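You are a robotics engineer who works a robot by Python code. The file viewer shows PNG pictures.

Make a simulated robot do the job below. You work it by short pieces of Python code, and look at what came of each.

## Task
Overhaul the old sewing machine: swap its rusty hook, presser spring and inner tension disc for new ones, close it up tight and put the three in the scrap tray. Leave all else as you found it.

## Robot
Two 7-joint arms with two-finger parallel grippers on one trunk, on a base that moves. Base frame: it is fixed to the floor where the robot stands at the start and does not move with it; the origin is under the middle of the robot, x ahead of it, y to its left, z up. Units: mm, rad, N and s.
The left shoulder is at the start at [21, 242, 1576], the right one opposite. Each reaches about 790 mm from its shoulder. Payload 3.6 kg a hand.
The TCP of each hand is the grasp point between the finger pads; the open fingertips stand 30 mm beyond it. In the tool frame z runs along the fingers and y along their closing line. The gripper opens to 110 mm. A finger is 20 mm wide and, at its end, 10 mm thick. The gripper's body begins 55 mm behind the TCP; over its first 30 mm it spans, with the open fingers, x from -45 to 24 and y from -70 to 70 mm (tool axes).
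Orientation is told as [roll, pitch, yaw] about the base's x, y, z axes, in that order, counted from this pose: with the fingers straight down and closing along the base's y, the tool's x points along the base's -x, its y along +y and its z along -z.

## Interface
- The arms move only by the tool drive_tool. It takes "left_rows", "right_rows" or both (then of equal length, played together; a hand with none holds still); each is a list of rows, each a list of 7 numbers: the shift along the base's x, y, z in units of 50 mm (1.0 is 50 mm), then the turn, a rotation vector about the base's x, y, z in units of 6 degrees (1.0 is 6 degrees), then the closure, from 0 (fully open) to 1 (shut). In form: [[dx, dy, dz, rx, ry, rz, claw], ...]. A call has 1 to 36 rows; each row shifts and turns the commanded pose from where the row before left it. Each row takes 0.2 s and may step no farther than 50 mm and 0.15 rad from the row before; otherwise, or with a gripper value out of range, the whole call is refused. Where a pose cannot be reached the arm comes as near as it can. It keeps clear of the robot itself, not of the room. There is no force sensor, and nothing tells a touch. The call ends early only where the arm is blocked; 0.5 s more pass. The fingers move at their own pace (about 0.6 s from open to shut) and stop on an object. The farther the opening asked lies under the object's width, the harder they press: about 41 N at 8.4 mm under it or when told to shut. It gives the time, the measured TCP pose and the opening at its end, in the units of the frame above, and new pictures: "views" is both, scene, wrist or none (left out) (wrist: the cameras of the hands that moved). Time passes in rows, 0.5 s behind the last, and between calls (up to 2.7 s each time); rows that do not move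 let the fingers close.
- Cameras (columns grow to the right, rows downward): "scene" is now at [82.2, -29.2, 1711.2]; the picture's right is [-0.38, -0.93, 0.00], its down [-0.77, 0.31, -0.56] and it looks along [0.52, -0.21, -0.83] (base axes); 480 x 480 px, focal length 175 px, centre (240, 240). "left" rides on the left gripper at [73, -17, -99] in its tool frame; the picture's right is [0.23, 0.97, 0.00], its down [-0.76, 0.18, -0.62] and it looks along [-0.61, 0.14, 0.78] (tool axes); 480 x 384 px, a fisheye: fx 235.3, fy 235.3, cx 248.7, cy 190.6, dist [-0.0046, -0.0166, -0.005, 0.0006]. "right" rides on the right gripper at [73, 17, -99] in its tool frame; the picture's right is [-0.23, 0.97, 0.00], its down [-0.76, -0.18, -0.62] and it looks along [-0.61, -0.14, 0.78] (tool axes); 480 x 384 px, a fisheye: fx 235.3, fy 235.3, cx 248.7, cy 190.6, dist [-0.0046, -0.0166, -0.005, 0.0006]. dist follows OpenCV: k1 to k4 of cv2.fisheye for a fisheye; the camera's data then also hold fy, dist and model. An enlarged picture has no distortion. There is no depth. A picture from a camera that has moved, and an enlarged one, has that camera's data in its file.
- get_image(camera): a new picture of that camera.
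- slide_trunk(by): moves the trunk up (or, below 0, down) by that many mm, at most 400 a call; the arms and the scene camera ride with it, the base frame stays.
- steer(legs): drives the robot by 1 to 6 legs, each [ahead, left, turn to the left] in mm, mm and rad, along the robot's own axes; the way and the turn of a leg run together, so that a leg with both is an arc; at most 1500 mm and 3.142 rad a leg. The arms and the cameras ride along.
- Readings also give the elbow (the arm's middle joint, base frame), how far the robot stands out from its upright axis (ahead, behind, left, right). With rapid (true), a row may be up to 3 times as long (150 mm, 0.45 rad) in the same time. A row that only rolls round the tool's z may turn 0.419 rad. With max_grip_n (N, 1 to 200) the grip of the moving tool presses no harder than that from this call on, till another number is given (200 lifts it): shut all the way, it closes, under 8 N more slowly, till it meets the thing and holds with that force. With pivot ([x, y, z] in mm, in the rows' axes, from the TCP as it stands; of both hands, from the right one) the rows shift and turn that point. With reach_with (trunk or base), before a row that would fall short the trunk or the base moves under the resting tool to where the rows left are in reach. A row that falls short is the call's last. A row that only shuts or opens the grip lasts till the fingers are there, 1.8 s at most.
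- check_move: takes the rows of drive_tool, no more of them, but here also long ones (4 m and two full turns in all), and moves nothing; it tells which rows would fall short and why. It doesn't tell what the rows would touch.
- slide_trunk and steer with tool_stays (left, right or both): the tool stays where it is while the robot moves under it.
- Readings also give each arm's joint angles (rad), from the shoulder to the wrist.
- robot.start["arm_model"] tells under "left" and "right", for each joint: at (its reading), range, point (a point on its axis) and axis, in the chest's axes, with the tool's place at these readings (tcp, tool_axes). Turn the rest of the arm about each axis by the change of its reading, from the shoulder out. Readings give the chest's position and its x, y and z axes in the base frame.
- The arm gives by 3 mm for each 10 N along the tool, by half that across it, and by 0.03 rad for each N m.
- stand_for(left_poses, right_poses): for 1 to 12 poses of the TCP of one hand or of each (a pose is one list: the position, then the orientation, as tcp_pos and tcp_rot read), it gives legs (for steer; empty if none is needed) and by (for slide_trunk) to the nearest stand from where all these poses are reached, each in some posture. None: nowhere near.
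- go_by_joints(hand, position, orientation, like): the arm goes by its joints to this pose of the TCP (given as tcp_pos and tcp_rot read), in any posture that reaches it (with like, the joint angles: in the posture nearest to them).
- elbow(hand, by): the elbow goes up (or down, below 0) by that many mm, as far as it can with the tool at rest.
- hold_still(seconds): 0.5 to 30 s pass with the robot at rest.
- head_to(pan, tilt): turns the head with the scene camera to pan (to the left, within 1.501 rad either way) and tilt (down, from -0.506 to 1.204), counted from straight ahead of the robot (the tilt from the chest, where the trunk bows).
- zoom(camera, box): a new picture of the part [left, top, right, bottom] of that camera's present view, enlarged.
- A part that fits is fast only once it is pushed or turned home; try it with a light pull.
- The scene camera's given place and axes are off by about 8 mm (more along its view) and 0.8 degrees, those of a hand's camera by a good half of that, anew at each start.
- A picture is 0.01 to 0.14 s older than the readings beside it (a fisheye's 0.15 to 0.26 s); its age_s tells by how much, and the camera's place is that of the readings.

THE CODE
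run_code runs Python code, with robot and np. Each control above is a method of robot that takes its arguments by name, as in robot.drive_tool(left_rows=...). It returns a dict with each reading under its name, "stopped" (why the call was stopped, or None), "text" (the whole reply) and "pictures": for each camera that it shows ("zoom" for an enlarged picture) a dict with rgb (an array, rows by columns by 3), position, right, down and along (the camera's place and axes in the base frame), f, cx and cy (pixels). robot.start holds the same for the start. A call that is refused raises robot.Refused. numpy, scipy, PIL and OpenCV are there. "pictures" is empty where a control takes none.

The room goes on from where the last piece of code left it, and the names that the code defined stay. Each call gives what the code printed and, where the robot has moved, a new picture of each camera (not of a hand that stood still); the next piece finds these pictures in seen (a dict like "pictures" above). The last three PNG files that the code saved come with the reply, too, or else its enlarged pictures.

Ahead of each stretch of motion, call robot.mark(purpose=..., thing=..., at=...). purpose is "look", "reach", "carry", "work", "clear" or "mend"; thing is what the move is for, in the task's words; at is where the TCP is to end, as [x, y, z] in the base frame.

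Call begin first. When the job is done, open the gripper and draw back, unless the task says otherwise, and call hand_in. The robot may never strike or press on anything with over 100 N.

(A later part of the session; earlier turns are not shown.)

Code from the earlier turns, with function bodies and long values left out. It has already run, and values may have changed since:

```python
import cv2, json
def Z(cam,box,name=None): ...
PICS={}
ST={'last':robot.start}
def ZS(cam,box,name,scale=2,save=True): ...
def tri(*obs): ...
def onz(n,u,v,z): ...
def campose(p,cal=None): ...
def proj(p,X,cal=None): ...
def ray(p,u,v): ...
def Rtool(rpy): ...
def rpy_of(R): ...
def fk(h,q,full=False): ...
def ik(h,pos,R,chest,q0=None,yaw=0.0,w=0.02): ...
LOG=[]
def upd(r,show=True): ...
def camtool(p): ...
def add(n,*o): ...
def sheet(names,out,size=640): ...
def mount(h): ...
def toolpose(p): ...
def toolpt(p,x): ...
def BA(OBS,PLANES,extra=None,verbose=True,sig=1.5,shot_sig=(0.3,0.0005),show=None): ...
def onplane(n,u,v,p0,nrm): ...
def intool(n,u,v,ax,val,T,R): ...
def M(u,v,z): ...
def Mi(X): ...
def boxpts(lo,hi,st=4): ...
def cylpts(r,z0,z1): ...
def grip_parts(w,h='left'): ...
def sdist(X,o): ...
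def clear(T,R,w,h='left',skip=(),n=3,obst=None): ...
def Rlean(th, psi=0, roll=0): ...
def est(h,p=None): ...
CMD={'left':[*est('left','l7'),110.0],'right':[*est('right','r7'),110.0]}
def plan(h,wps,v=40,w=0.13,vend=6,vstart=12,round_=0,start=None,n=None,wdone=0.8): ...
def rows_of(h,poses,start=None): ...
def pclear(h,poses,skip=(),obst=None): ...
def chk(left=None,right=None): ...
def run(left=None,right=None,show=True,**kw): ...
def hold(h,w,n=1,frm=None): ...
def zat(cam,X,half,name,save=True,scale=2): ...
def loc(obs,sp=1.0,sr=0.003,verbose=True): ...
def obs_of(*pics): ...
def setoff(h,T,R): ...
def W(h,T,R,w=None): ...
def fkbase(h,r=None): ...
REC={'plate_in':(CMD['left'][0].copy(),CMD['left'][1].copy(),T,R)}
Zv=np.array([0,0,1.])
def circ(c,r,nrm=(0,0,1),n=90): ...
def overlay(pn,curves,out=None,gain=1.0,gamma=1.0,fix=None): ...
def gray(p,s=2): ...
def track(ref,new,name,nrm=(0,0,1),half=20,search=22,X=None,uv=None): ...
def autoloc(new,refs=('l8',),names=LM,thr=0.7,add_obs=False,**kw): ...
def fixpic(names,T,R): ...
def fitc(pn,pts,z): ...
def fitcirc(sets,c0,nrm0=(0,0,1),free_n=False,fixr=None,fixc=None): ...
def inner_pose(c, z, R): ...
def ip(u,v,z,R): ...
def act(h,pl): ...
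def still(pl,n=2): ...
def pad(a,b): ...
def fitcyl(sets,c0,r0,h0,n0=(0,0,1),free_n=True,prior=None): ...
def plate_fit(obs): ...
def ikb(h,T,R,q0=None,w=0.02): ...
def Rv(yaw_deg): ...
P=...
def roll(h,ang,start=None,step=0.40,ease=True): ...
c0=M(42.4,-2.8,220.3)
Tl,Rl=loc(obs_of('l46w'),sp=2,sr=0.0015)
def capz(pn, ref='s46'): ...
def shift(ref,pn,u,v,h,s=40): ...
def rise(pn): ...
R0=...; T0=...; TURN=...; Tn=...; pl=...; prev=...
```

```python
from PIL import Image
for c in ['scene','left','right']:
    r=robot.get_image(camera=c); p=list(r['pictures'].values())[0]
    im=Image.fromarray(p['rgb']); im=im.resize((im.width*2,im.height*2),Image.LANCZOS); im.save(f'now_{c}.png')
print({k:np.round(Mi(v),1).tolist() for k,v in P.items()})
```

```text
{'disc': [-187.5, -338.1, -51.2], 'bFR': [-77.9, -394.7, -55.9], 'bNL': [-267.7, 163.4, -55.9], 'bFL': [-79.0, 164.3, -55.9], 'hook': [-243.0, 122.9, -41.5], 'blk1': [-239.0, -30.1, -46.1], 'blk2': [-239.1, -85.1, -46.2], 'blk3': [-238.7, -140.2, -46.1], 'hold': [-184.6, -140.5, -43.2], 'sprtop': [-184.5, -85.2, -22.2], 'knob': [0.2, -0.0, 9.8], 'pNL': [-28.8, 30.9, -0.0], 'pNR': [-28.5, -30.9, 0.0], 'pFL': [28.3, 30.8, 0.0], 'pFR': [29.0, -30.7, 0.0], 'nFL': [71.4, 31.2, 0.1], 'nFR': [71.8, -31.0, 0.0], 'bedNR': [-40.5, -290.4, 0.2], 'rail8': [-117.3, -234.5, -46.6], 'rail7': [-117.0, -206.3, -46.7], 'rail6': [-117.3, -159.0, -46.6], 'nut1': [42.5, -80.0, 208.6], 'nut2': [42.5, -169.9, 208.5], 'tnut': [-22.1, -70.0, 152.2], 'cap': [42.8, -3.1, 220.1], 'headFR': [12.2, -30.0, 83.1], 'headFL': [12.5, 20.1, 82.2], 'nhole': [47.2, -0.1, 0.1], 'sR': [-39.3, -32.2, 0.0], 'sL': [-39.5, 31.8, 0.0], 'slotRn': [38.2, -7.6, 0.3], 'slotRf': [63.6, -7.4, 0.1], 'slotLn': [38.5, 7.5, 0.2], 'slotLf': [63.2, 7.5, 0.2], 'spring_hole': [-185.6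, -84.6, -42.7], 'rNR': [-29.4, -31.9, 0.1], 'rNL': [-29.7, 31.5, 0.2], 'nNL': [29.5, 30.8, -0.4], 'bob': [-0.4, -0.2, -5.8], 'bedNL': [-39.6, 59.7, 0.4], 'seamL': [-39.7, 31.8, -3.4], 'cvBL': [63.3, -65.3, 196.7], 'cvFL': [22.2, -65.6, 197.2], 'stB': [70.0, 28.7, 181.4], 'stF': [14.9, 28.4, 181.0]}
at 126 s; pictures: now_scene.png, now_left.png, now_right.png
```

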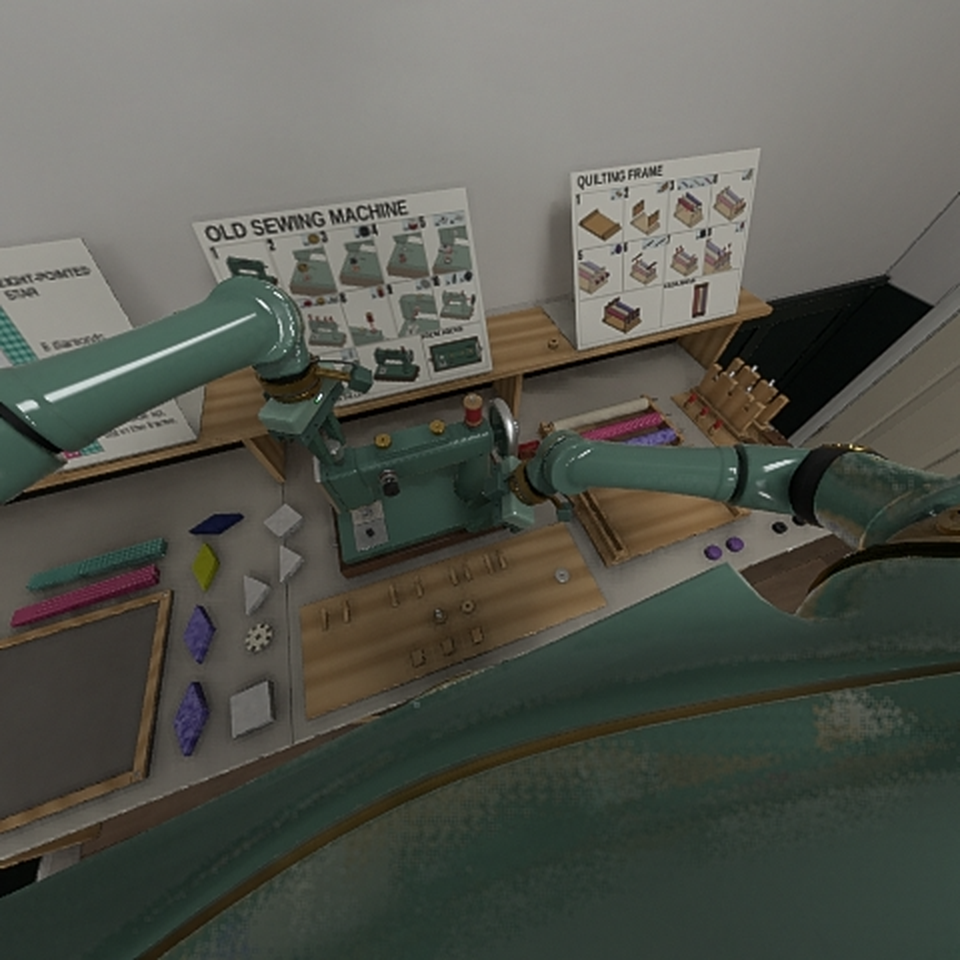

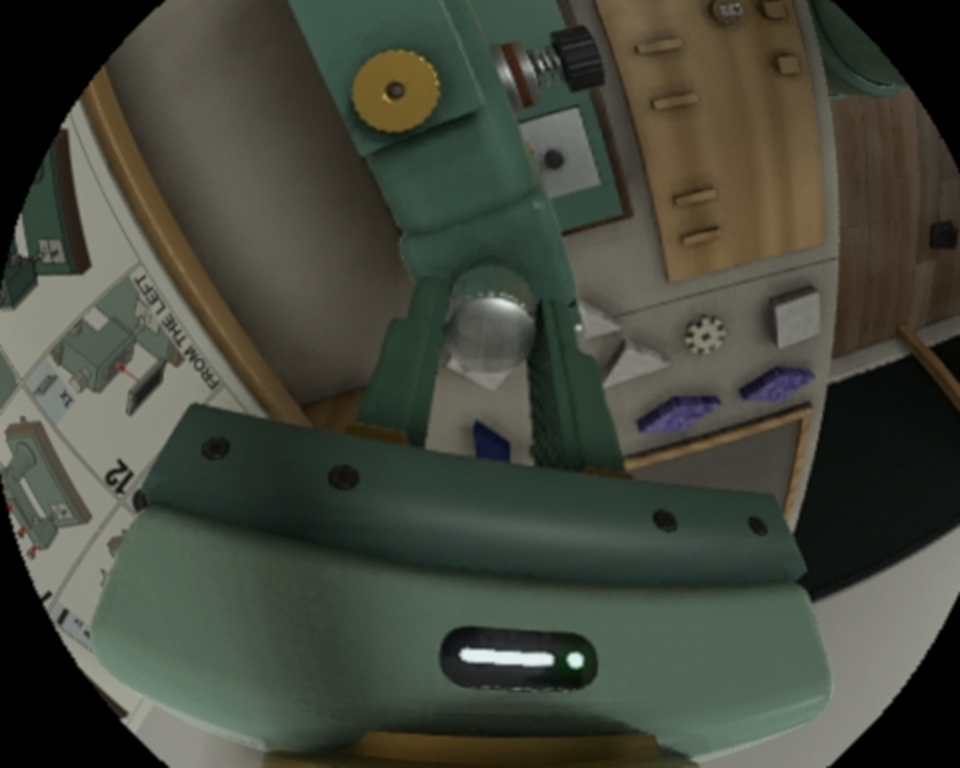

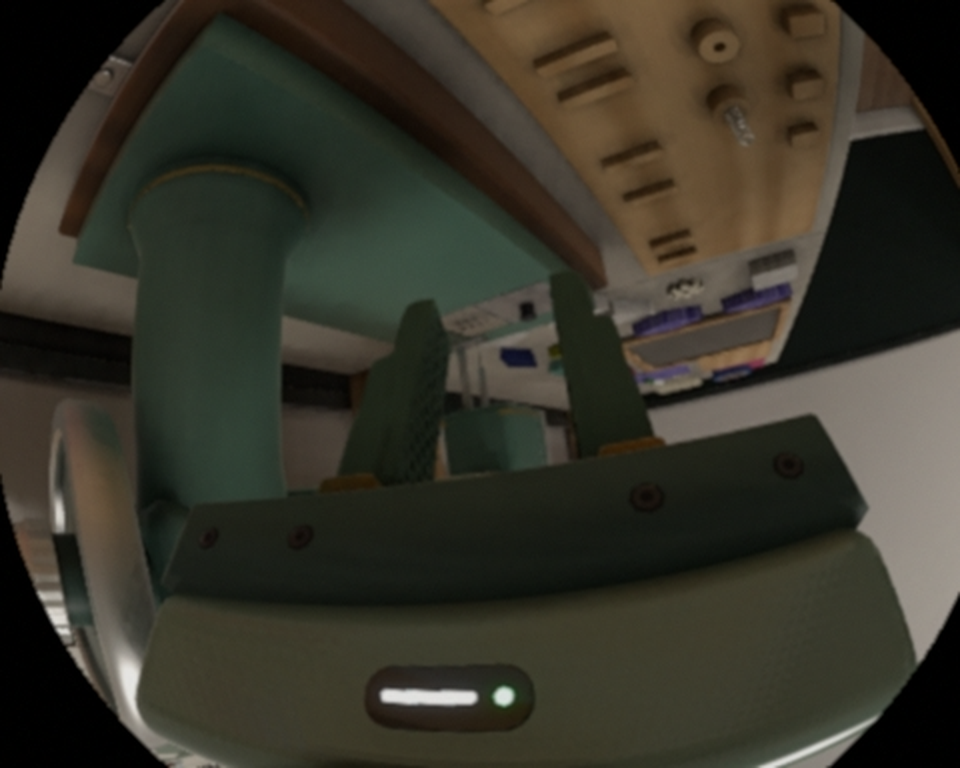

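```python
ZS('scene',PICS['s46']['box'],'s60'); ZS('left',PICS['l44']['box'],'l60')
print(rise('s60'))
T,R,w=CMD['left']
robot.mark(purpose='carry',thing='presser cap',at=(T+5*Zv).tolist())
pl=still(plan('left',[(T+5*Zv,R,0)],v=4,vend=2,vstart=3))
r=run(left=pl)
ZS('scene',PICS['s46']['box'],'s61'); ZS('left',PICS['l44']['box'],'l61')
print(rise('s61'))
sheet(['s60','s61'],'a'); sheet(['l60','l61'],'b')
```

```text
(4.9839946807069815, 0.93, 0.99)
left t 127.0 err [ 1.69  0.17 -4.83] rot [ 0.46  0.29 -0.05] w 28.0 q [ 1.47  0.27 -1.57  1.32  2.   -1.81  2.58] elb [ 634.8  181.5 1272.6]
(4.937525107829487, 0.94, 0.99)
at 127 s; pictures: scene, l61.png, a.png, b.png
```

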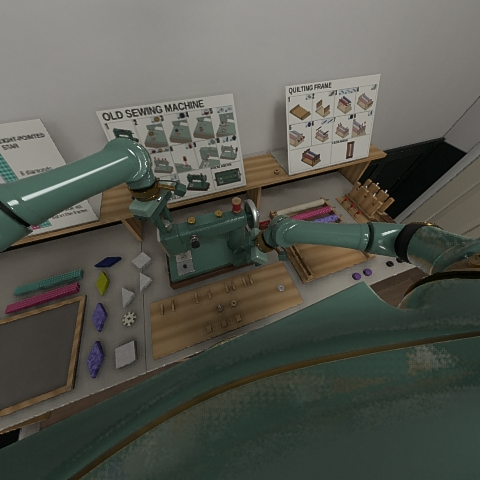

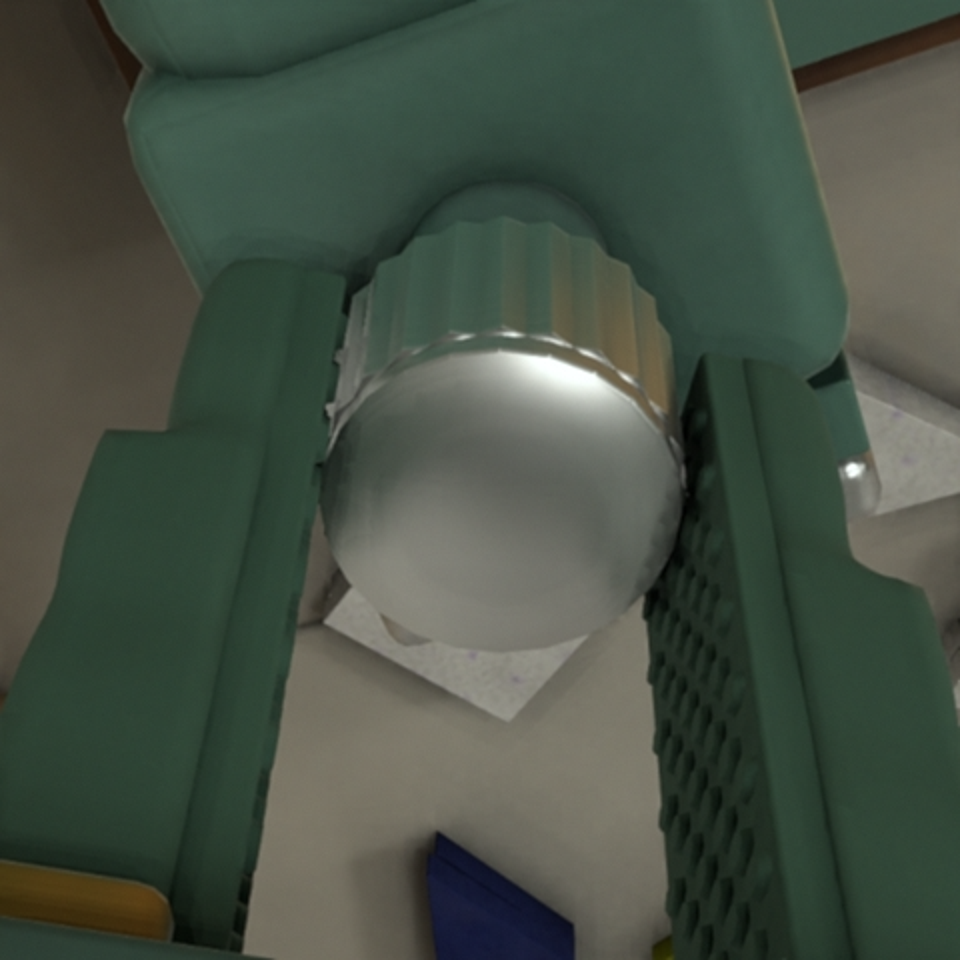

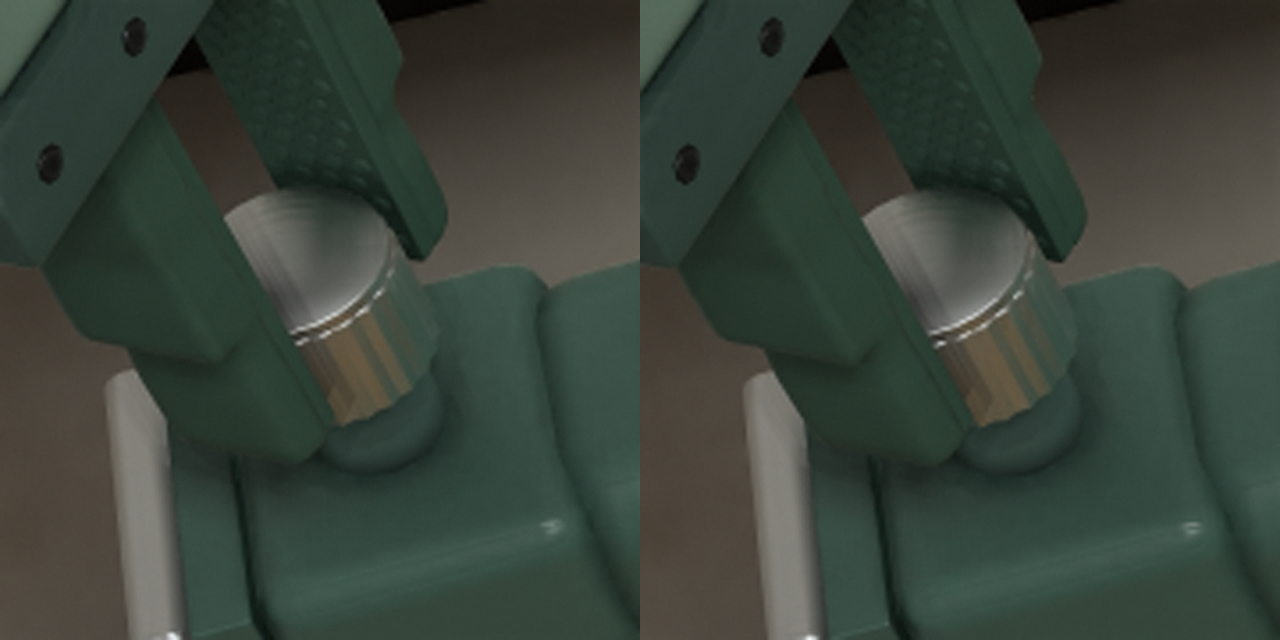

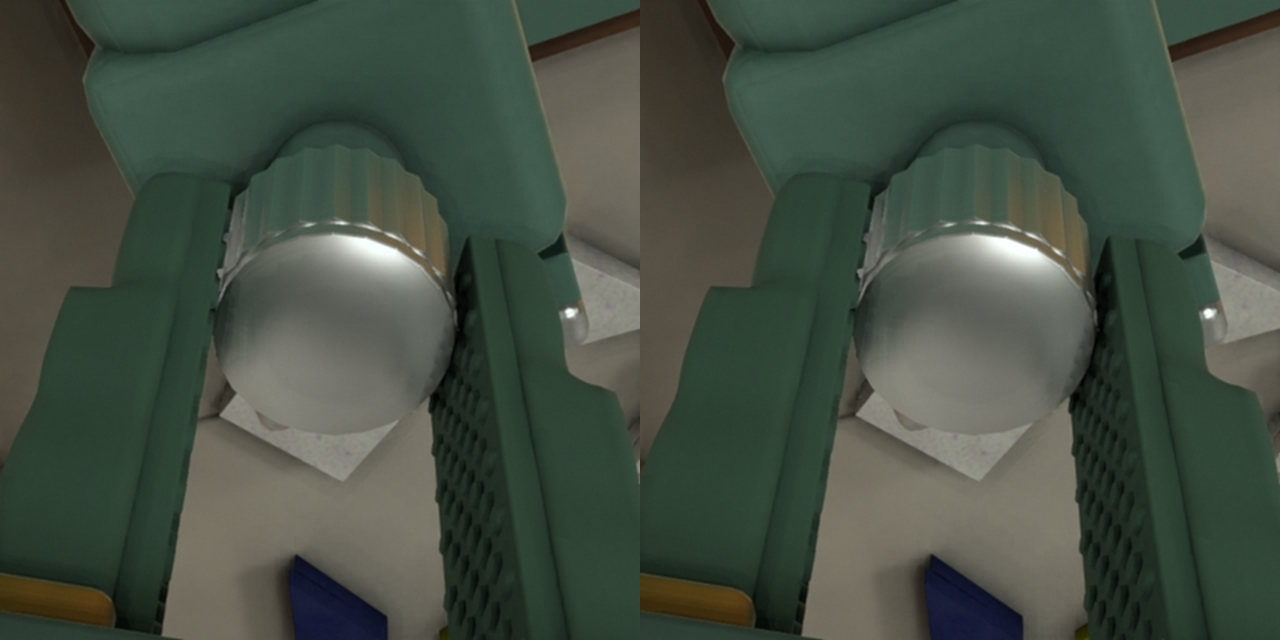

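```python
print(list(PICS.keys()))
ZS('scene',[95,92,175,172],'pa'); ZS('scene',[170,88,250,168],'pb'); ZS('scene',[145,130,225,210],'pc')
```

```text
['m1', 'm2', 't1', 't2', 't3', 'l1', 'l2', 'r1', 'b4', 'r2', 'l3', 'r3', 'lbase', 'rbase', 'room', 'l4', 'l5', 'r4', 's4', 's5', 'r5', 'gR', 'gL', 'r6', 'l7', 's7', 'r7', 'lfA', 'lfB', 'rfA', 'rfB', 'rdisc', 'l8', 'l8f', 's8', 'l9', 'l9b', 'l10', 's10', 'l10h', 'l10s', 'l10b', 'l11', 'l11s', 'l11h', 'l11b', 'l12s', 'l12h', 'l12b', 'l12', 'l13s', 'l13h', 'l13b', 'l13', 'l14', 'l14w', 'l14c', 'l14wc', 'bb1', 'bb2', 'bb3', 'l15', 'l15w', 'l15c', 'l15wc', 'l16', 'l16w', 'l17', 'l17w', 'l18', 'l18w', 'l19', 'l19w', 'l20', 'l20w', 's20', 'l20h', 'l20c', 'l20wc', 'l20hc', 'l21', 'r22', 'r22w', 'l22', 'r22c', 'l22c', 'r23', 'r23w', 'r24', 'r25', 'stray', 'r26', 'l26', 's26', 'l26c', 'r27', 'l27', 'l28', 'l28w', 'r28', 's28', 'l28c', 'r28c', 'l29', 'l29w', 'r29', 'l29c', 'l30', 'l30w', 'r30', 'l30c', 'l31', 'l31w', 'r31', 'l32', 'l32w', 'r32', 'l33', 'l33h', 'r33', 'l33hc', 'l34', 'l34w', 'r34', 'l34c', 'l35', 'l35w', 'r35', 'l35c', 'l36', 'l36w', 'r36', 'l36c', 'l37s', 'l37b', 'l37', 's37', 'l38', 'l39', 'l39w', 'r39', 'l39c', 'r39c', 'l8c', 'r39a', 'r39b', 'l39a', 'l39b', 'l40', 'l40w', 'r40', 'l40c', 'l41', 'l41w', 'r41', 'l42', 'r42', 'scap', 'l43', 'l43w', 's43', 'l43c', 'l43wc', 'l44', 'l44w', 'l44c', 'l45', 's45', 'l46', 's46', 'l46w', 'l46t', 'l46wc', 'l46tc', 's47', 's48', 'l48', 's49', 'l49', 's60', 'l60', 's61', 'l61']
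at 127 s; pictures: pa.png, pb.png, pc.png
```

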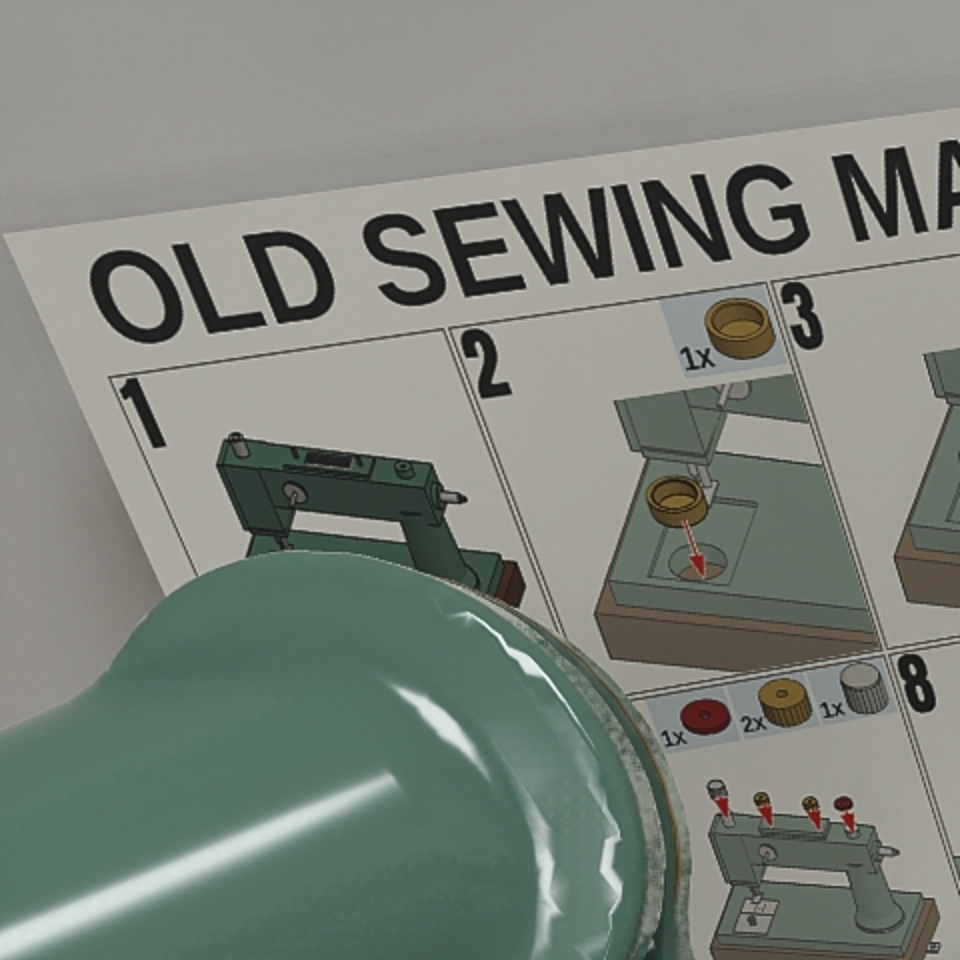

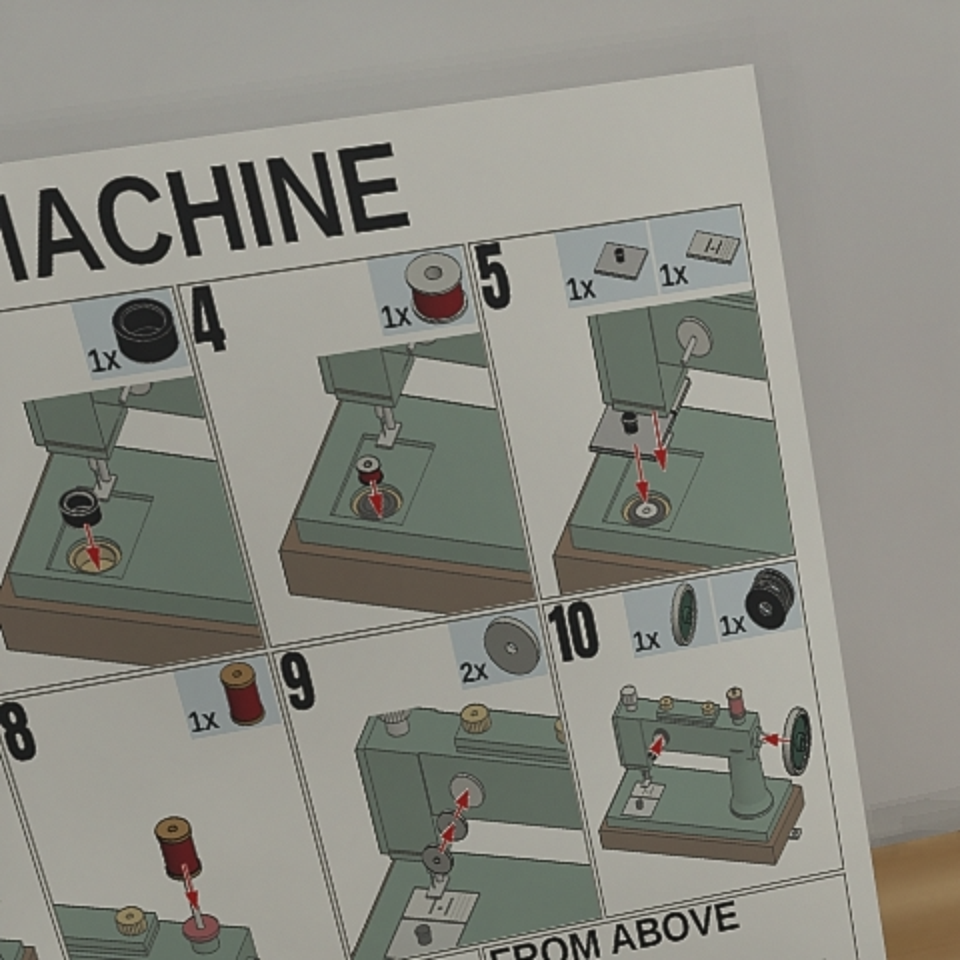

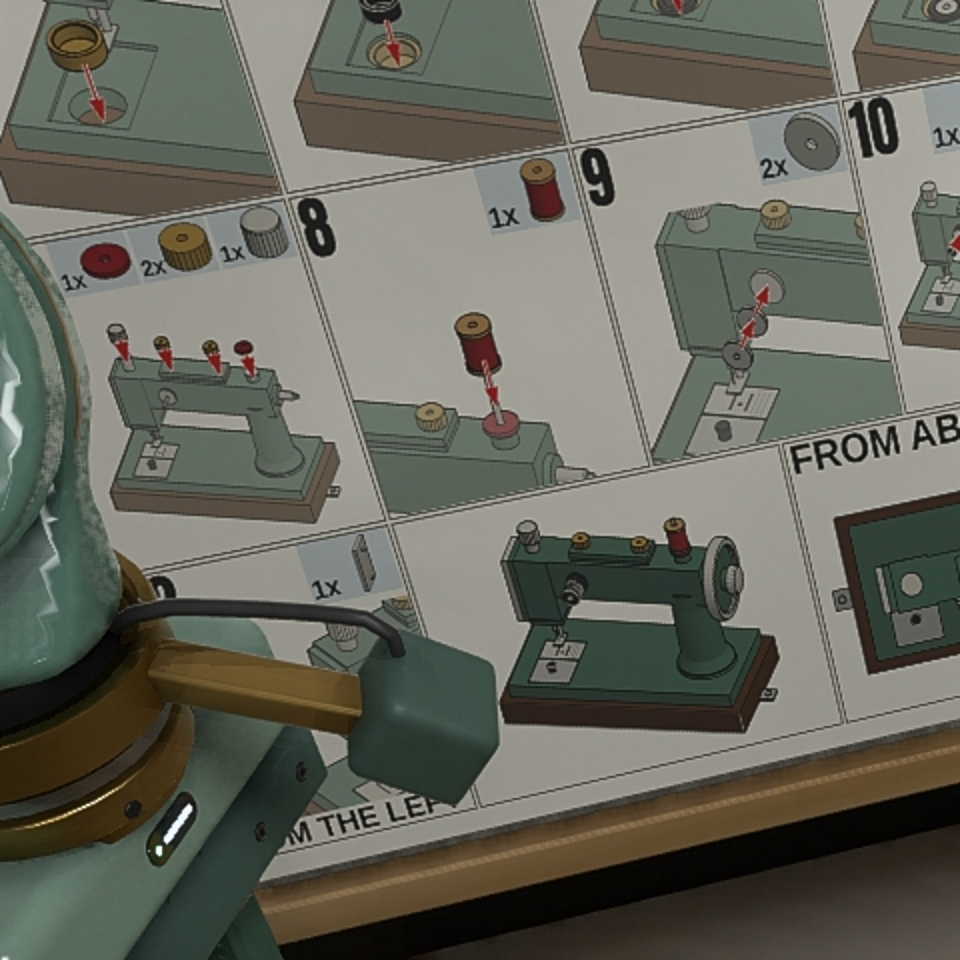

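```python
sheet(['s46','s47'],'a'); sheet(['s48','s49'],'b'); 
ims=[Image.fromarray(PICS[n]['rgb']).resize((480,480)) for n in ['l44','l45','l46','l48','l49','l61']]
Wd=Image.new('RGB',(1440,960))
for i,im in enumerate(ims): Wd.paste(im,(480*(i%3),480*(i//3)))
Wd.save('c.png')
for L in LOG[-14:]:
    print(L['clock'],np.round(Mi(np.array(L['left_tcp_pos'])),1),L['left_width'],np.round(L['left_joint angles'][6],2))
print(Mi(REC['cap_grip'][0]),Mi(CMD['left'][0]))
```

```text
84.3 [-3.5  0.4 36.6] 12.2 1.35
86.6 [-5.1  1.2 33.2] 30.5 1.34
93.9 [ 44.   -2.1 260.7] 44.2 -2.44
95.5 [ 42.8  -3.7 232.5] 39.9 -2.52
96.3 [ 43.2  -3.2 233.8] 27.7 -2.51
100.2 [ 43.4  -3.  235.6] 27.3 2.6
101.1 [ 43.4  -3.  235.6] 27.3 2.6
105.4 [ 43.5  -3.1 235.2] 27.6 -2.57
109.1 [ 42.7  -2.2 234.8] 27.6 2.6
114.2 [ 42.7  -1.8 234.5] 27.1 -2.56
117.9 [ 42.5  -3.  236.4] 26.9 2.58
122.4 [ 43.1  -0.8 238.5] 27.9 -2.56
126.1 [ 42.8  -2.3 239.6] 27.9 2.58
127.0 [ 42.9  -2.3 239.9] 28.0 2.58
[ 41.2   -2.55 233.16] [ 41.2   -2.55 244.76]
at 127 s; pictures: a.png, b.png, c.png
```

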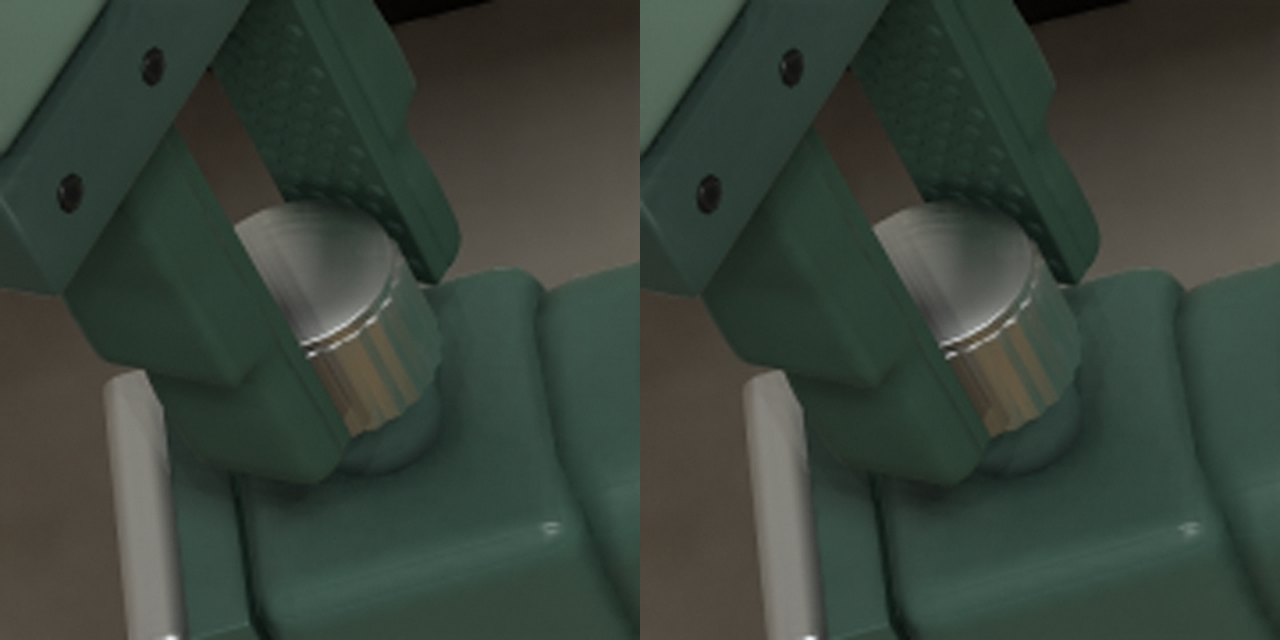

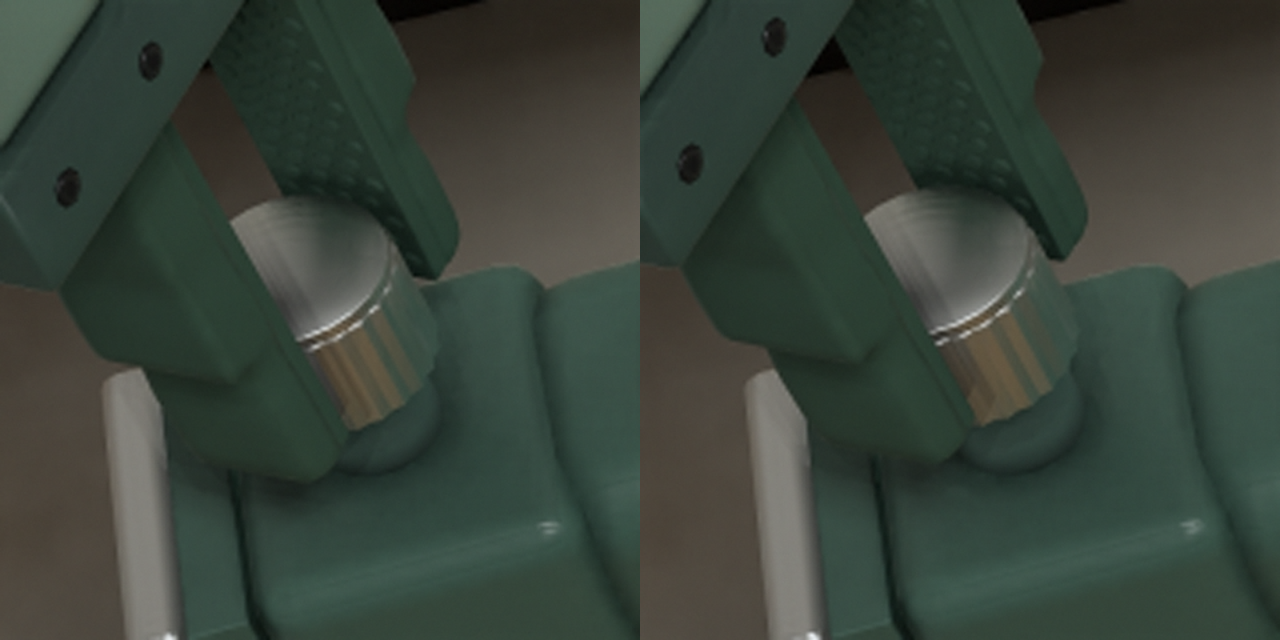

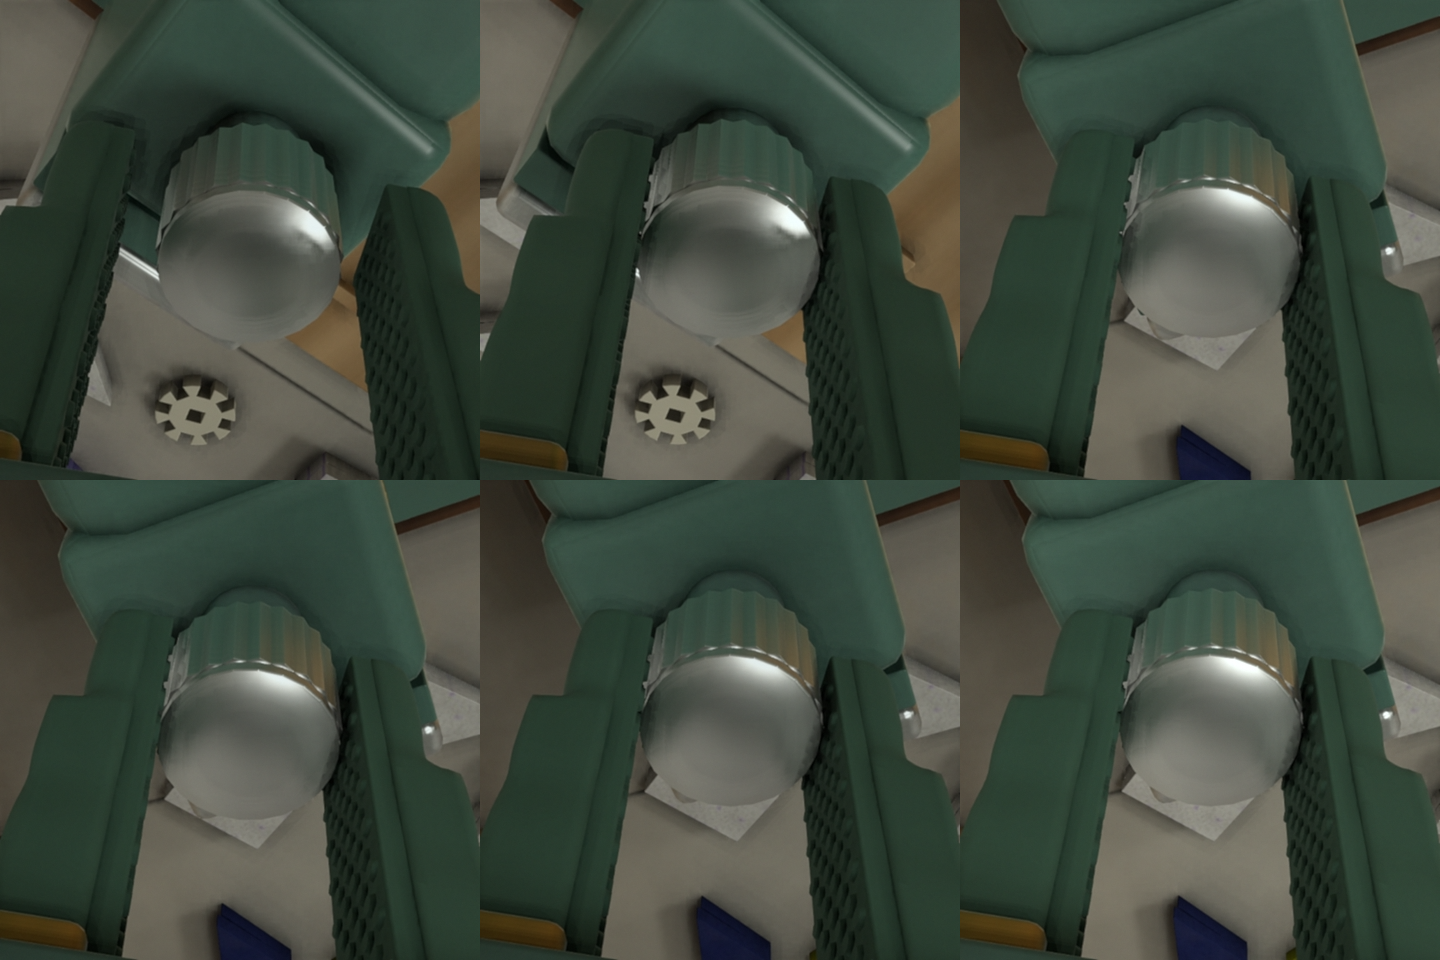

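```python
def caprise(pn):
    a,sa=shift('s61',pn,500,430,70); b,sb=shift('s61',pn,790,420,40); g=proj('s61',c0+Zv)-proj('s61',c0)
    return round(float((a-b)@g/(g@g)),2),round(sa,2)
print([(n,caprise(n),round(rise(n)[0],2)) for n in ['s46','s47','s48','s49','s61']])
def capstroke(zrelax,zgrip,bias=3.6):
    T,R,w=CMD['left']; uv=Mi(T)
    at=lambda z:M(uv[0],uv[1],z)
    pl=[(at(zrelax),R,0),(at(zrelax),R,37)]
    if abs(zgrip-zrelax)>0.3: pl+=[(at(zgrip),R,37)]
    pl+=roll('left',5.3,start=pl[-1],step=0.415)
    T1,R1,_=pl[-1]; pl+=[(T1,R1,0)]
    run(left=pl,show=False)
    z0=Mi(np.array(ST['last']['left_tcp_pos']))[2]; w0=ST['last']['left_width']
    pl=[(at(zgrip+bias+0.9),R1,0)]; pl+=roll('left',-5.3,start=pl[-1],step=0.415)
    run(left=still(pl,1),show=False)
    L=ST['last']; print('t',L['clock'],'grip z',round(z0,1),'w',w0,'end z',Mi(np.array(L['left_tcp_pos'])).round(1),'cmd',round(zgrip+bias+0.9,1),'w',L['left_width'],'q7',L['left_joint angles'][6])
robot.mark(purpose='work',thing='presser cap',at=M(42.4,-2.8,238).tolist())
capstroke(239.7,236.6)
ZS('scene',PICS['s46']['box'],'s62'); ZS('left',PICS['l44']['box'],'l62')
print(caprise('s62'),rise('s62'))
sheet(['s62','l62'],'a')
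```

```text
[('s46', (-2.4, 0.95), 0.0), ('s47', (-2.43, 0.96), -0.12), ('s48', (-1.55, 0.88), 0.53), ('s49', (0.12, 0.96), 4.99), ('s61', (0.0, 1.0), 4.94)]
t 135.1 grip z 238.2 w 26.9 end z [ 42.5  -2.5 242.4] cmd 241.1 w 26.9 q7 2.567
(3.92, 0.95) (6.586190268091629, 0.96, 0.99)
at 135 s; pictures: scene, s62.png, l62.png, a.png
```

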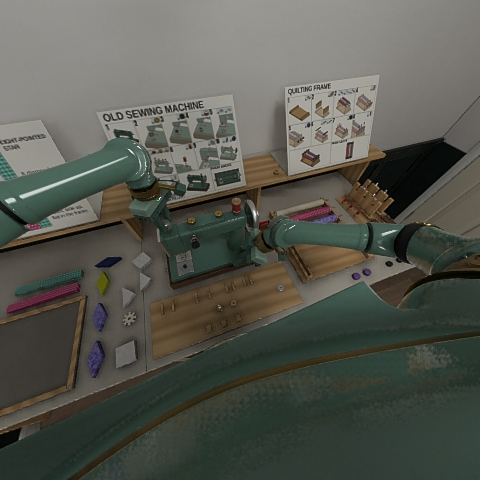

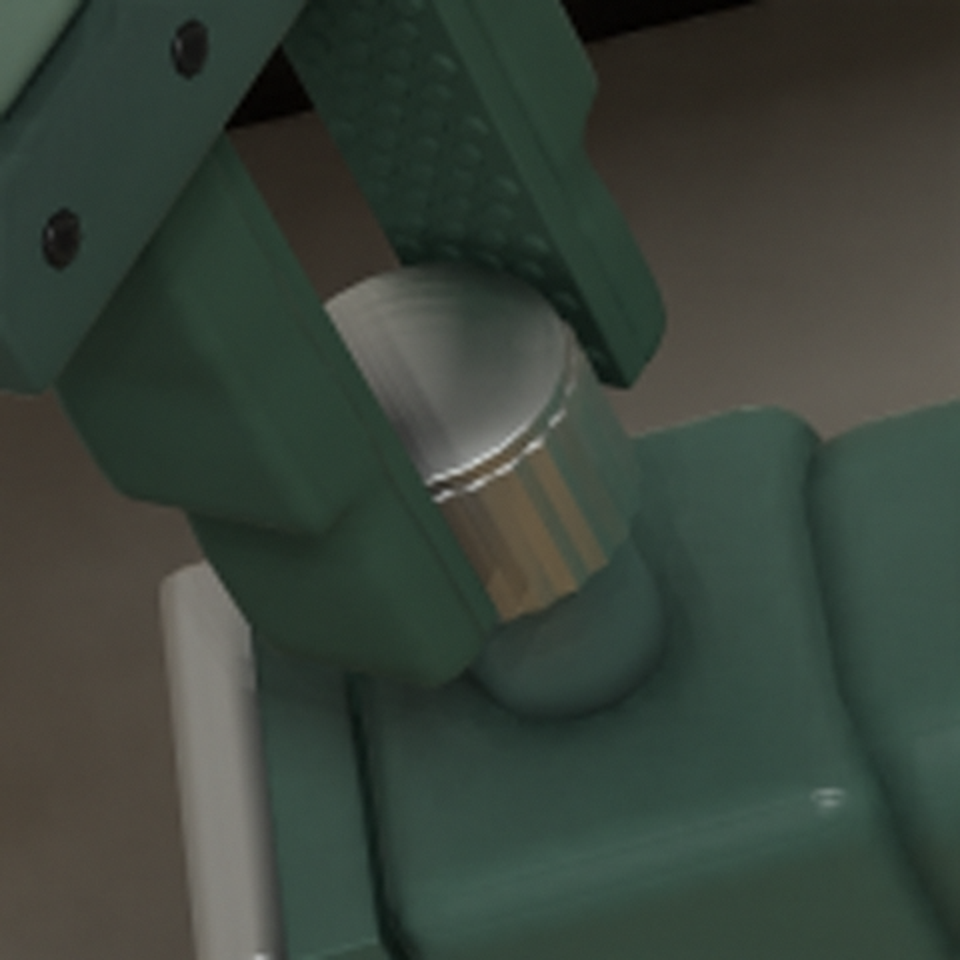

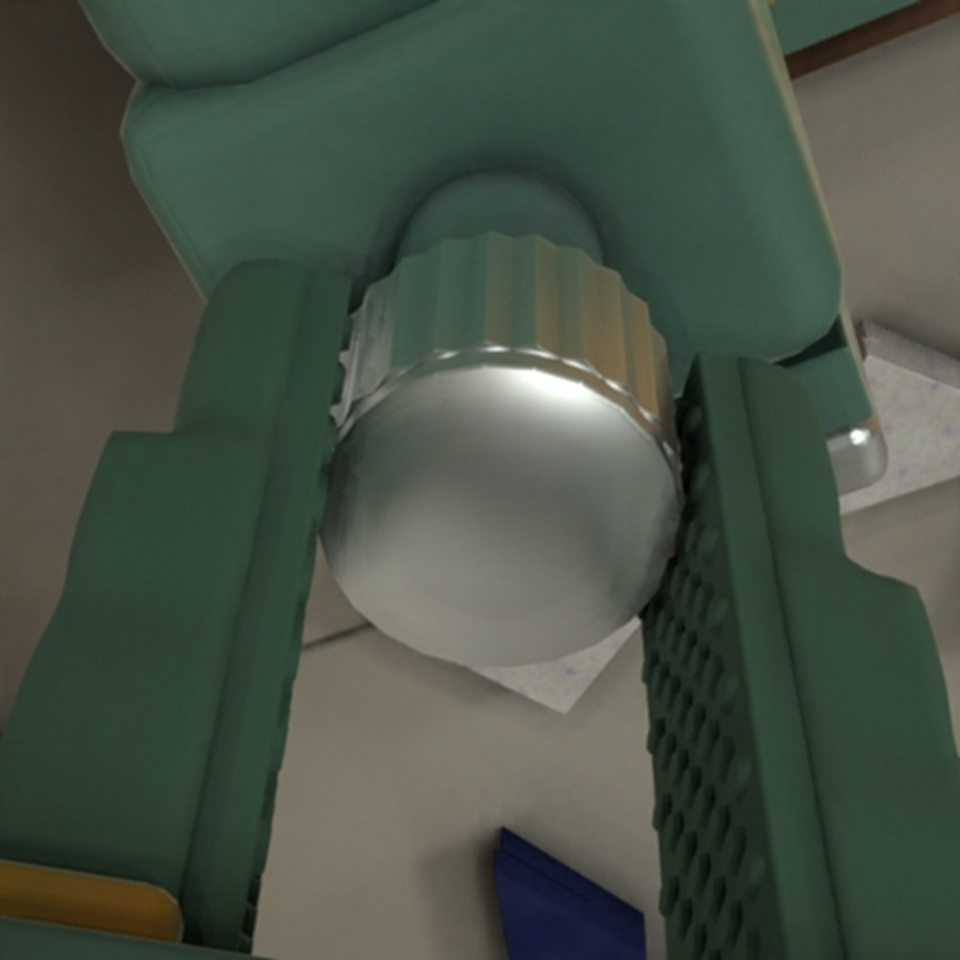

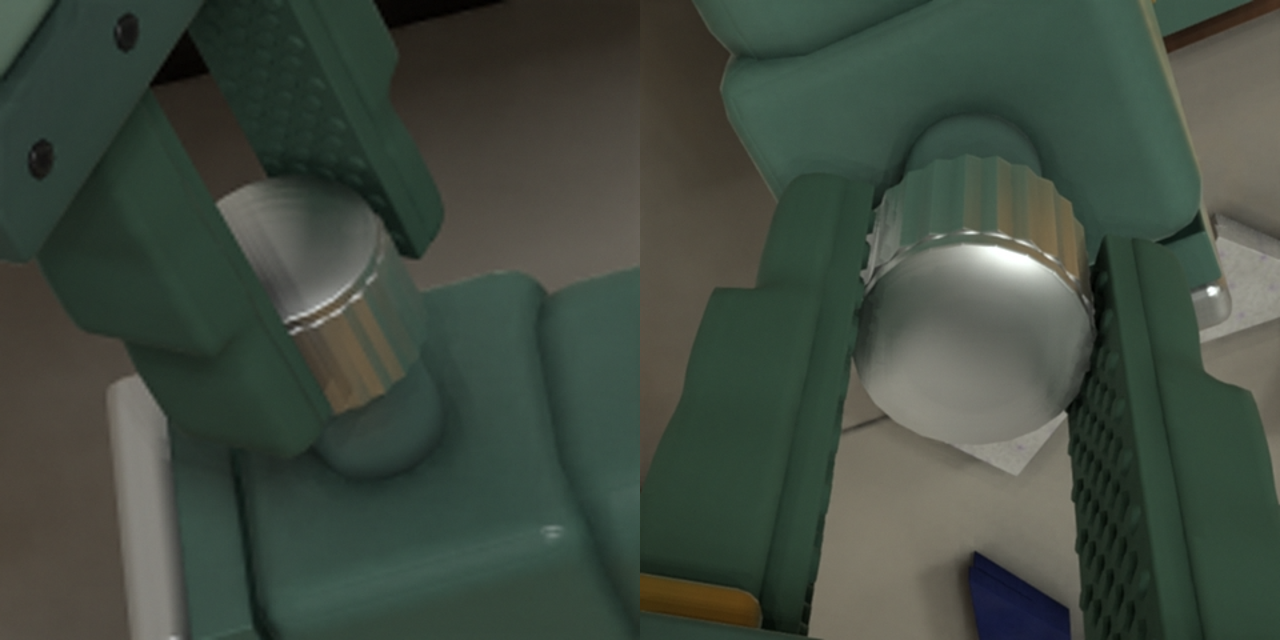

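```python
REC['cap_free']=[np.array(CMD['left'][0]),CMD['left'][1].copy(),0]
T,R,w=CMD['left']
robot.mark(purpose='carry',thing='presser cap',at=(T+36*Zv).tolist())
r=run(left=plan('left',[(T+7*Zv,R,0)],v=5,vend=6,vstart=4))
ez=est('left')[0][2]-CMD['left'][0][2]
print(ez)
if ez>-3.5:
    r=run(left=still(plan('left',[(T+36*Zv,R,0)],v=10,vend=4,vstart=8)))
zat('scene',M(42.4,-2.8,220),45,'s63'); zat('left',M(42.4,-2.8,215),35,'l63'); zat('left',M(42.4,-40,200),95,'l63w')
```

```text
left t 135.7 err [ 1.19 -1.93  0.61] rot [ 0.33  0.1  -0.34] w 26.9 q [ 1.5   0.27 -1.59  1.32  2.02 -1.8   2.57] elb [ 632.1  184.3 1284.9]
0.6139528830635754
left t 137.2 err [1.79 0.07 1.91] rot [0.17 0.07 0.17] w 26.9 q [ 1.55  0.28 -1.57  1.35  2.09 -1.87  2.62] elb [ 636.5  187.8 1299. ]
at 137 s; pictures: scene, left, s63.png, l63.png, l63w.png
```

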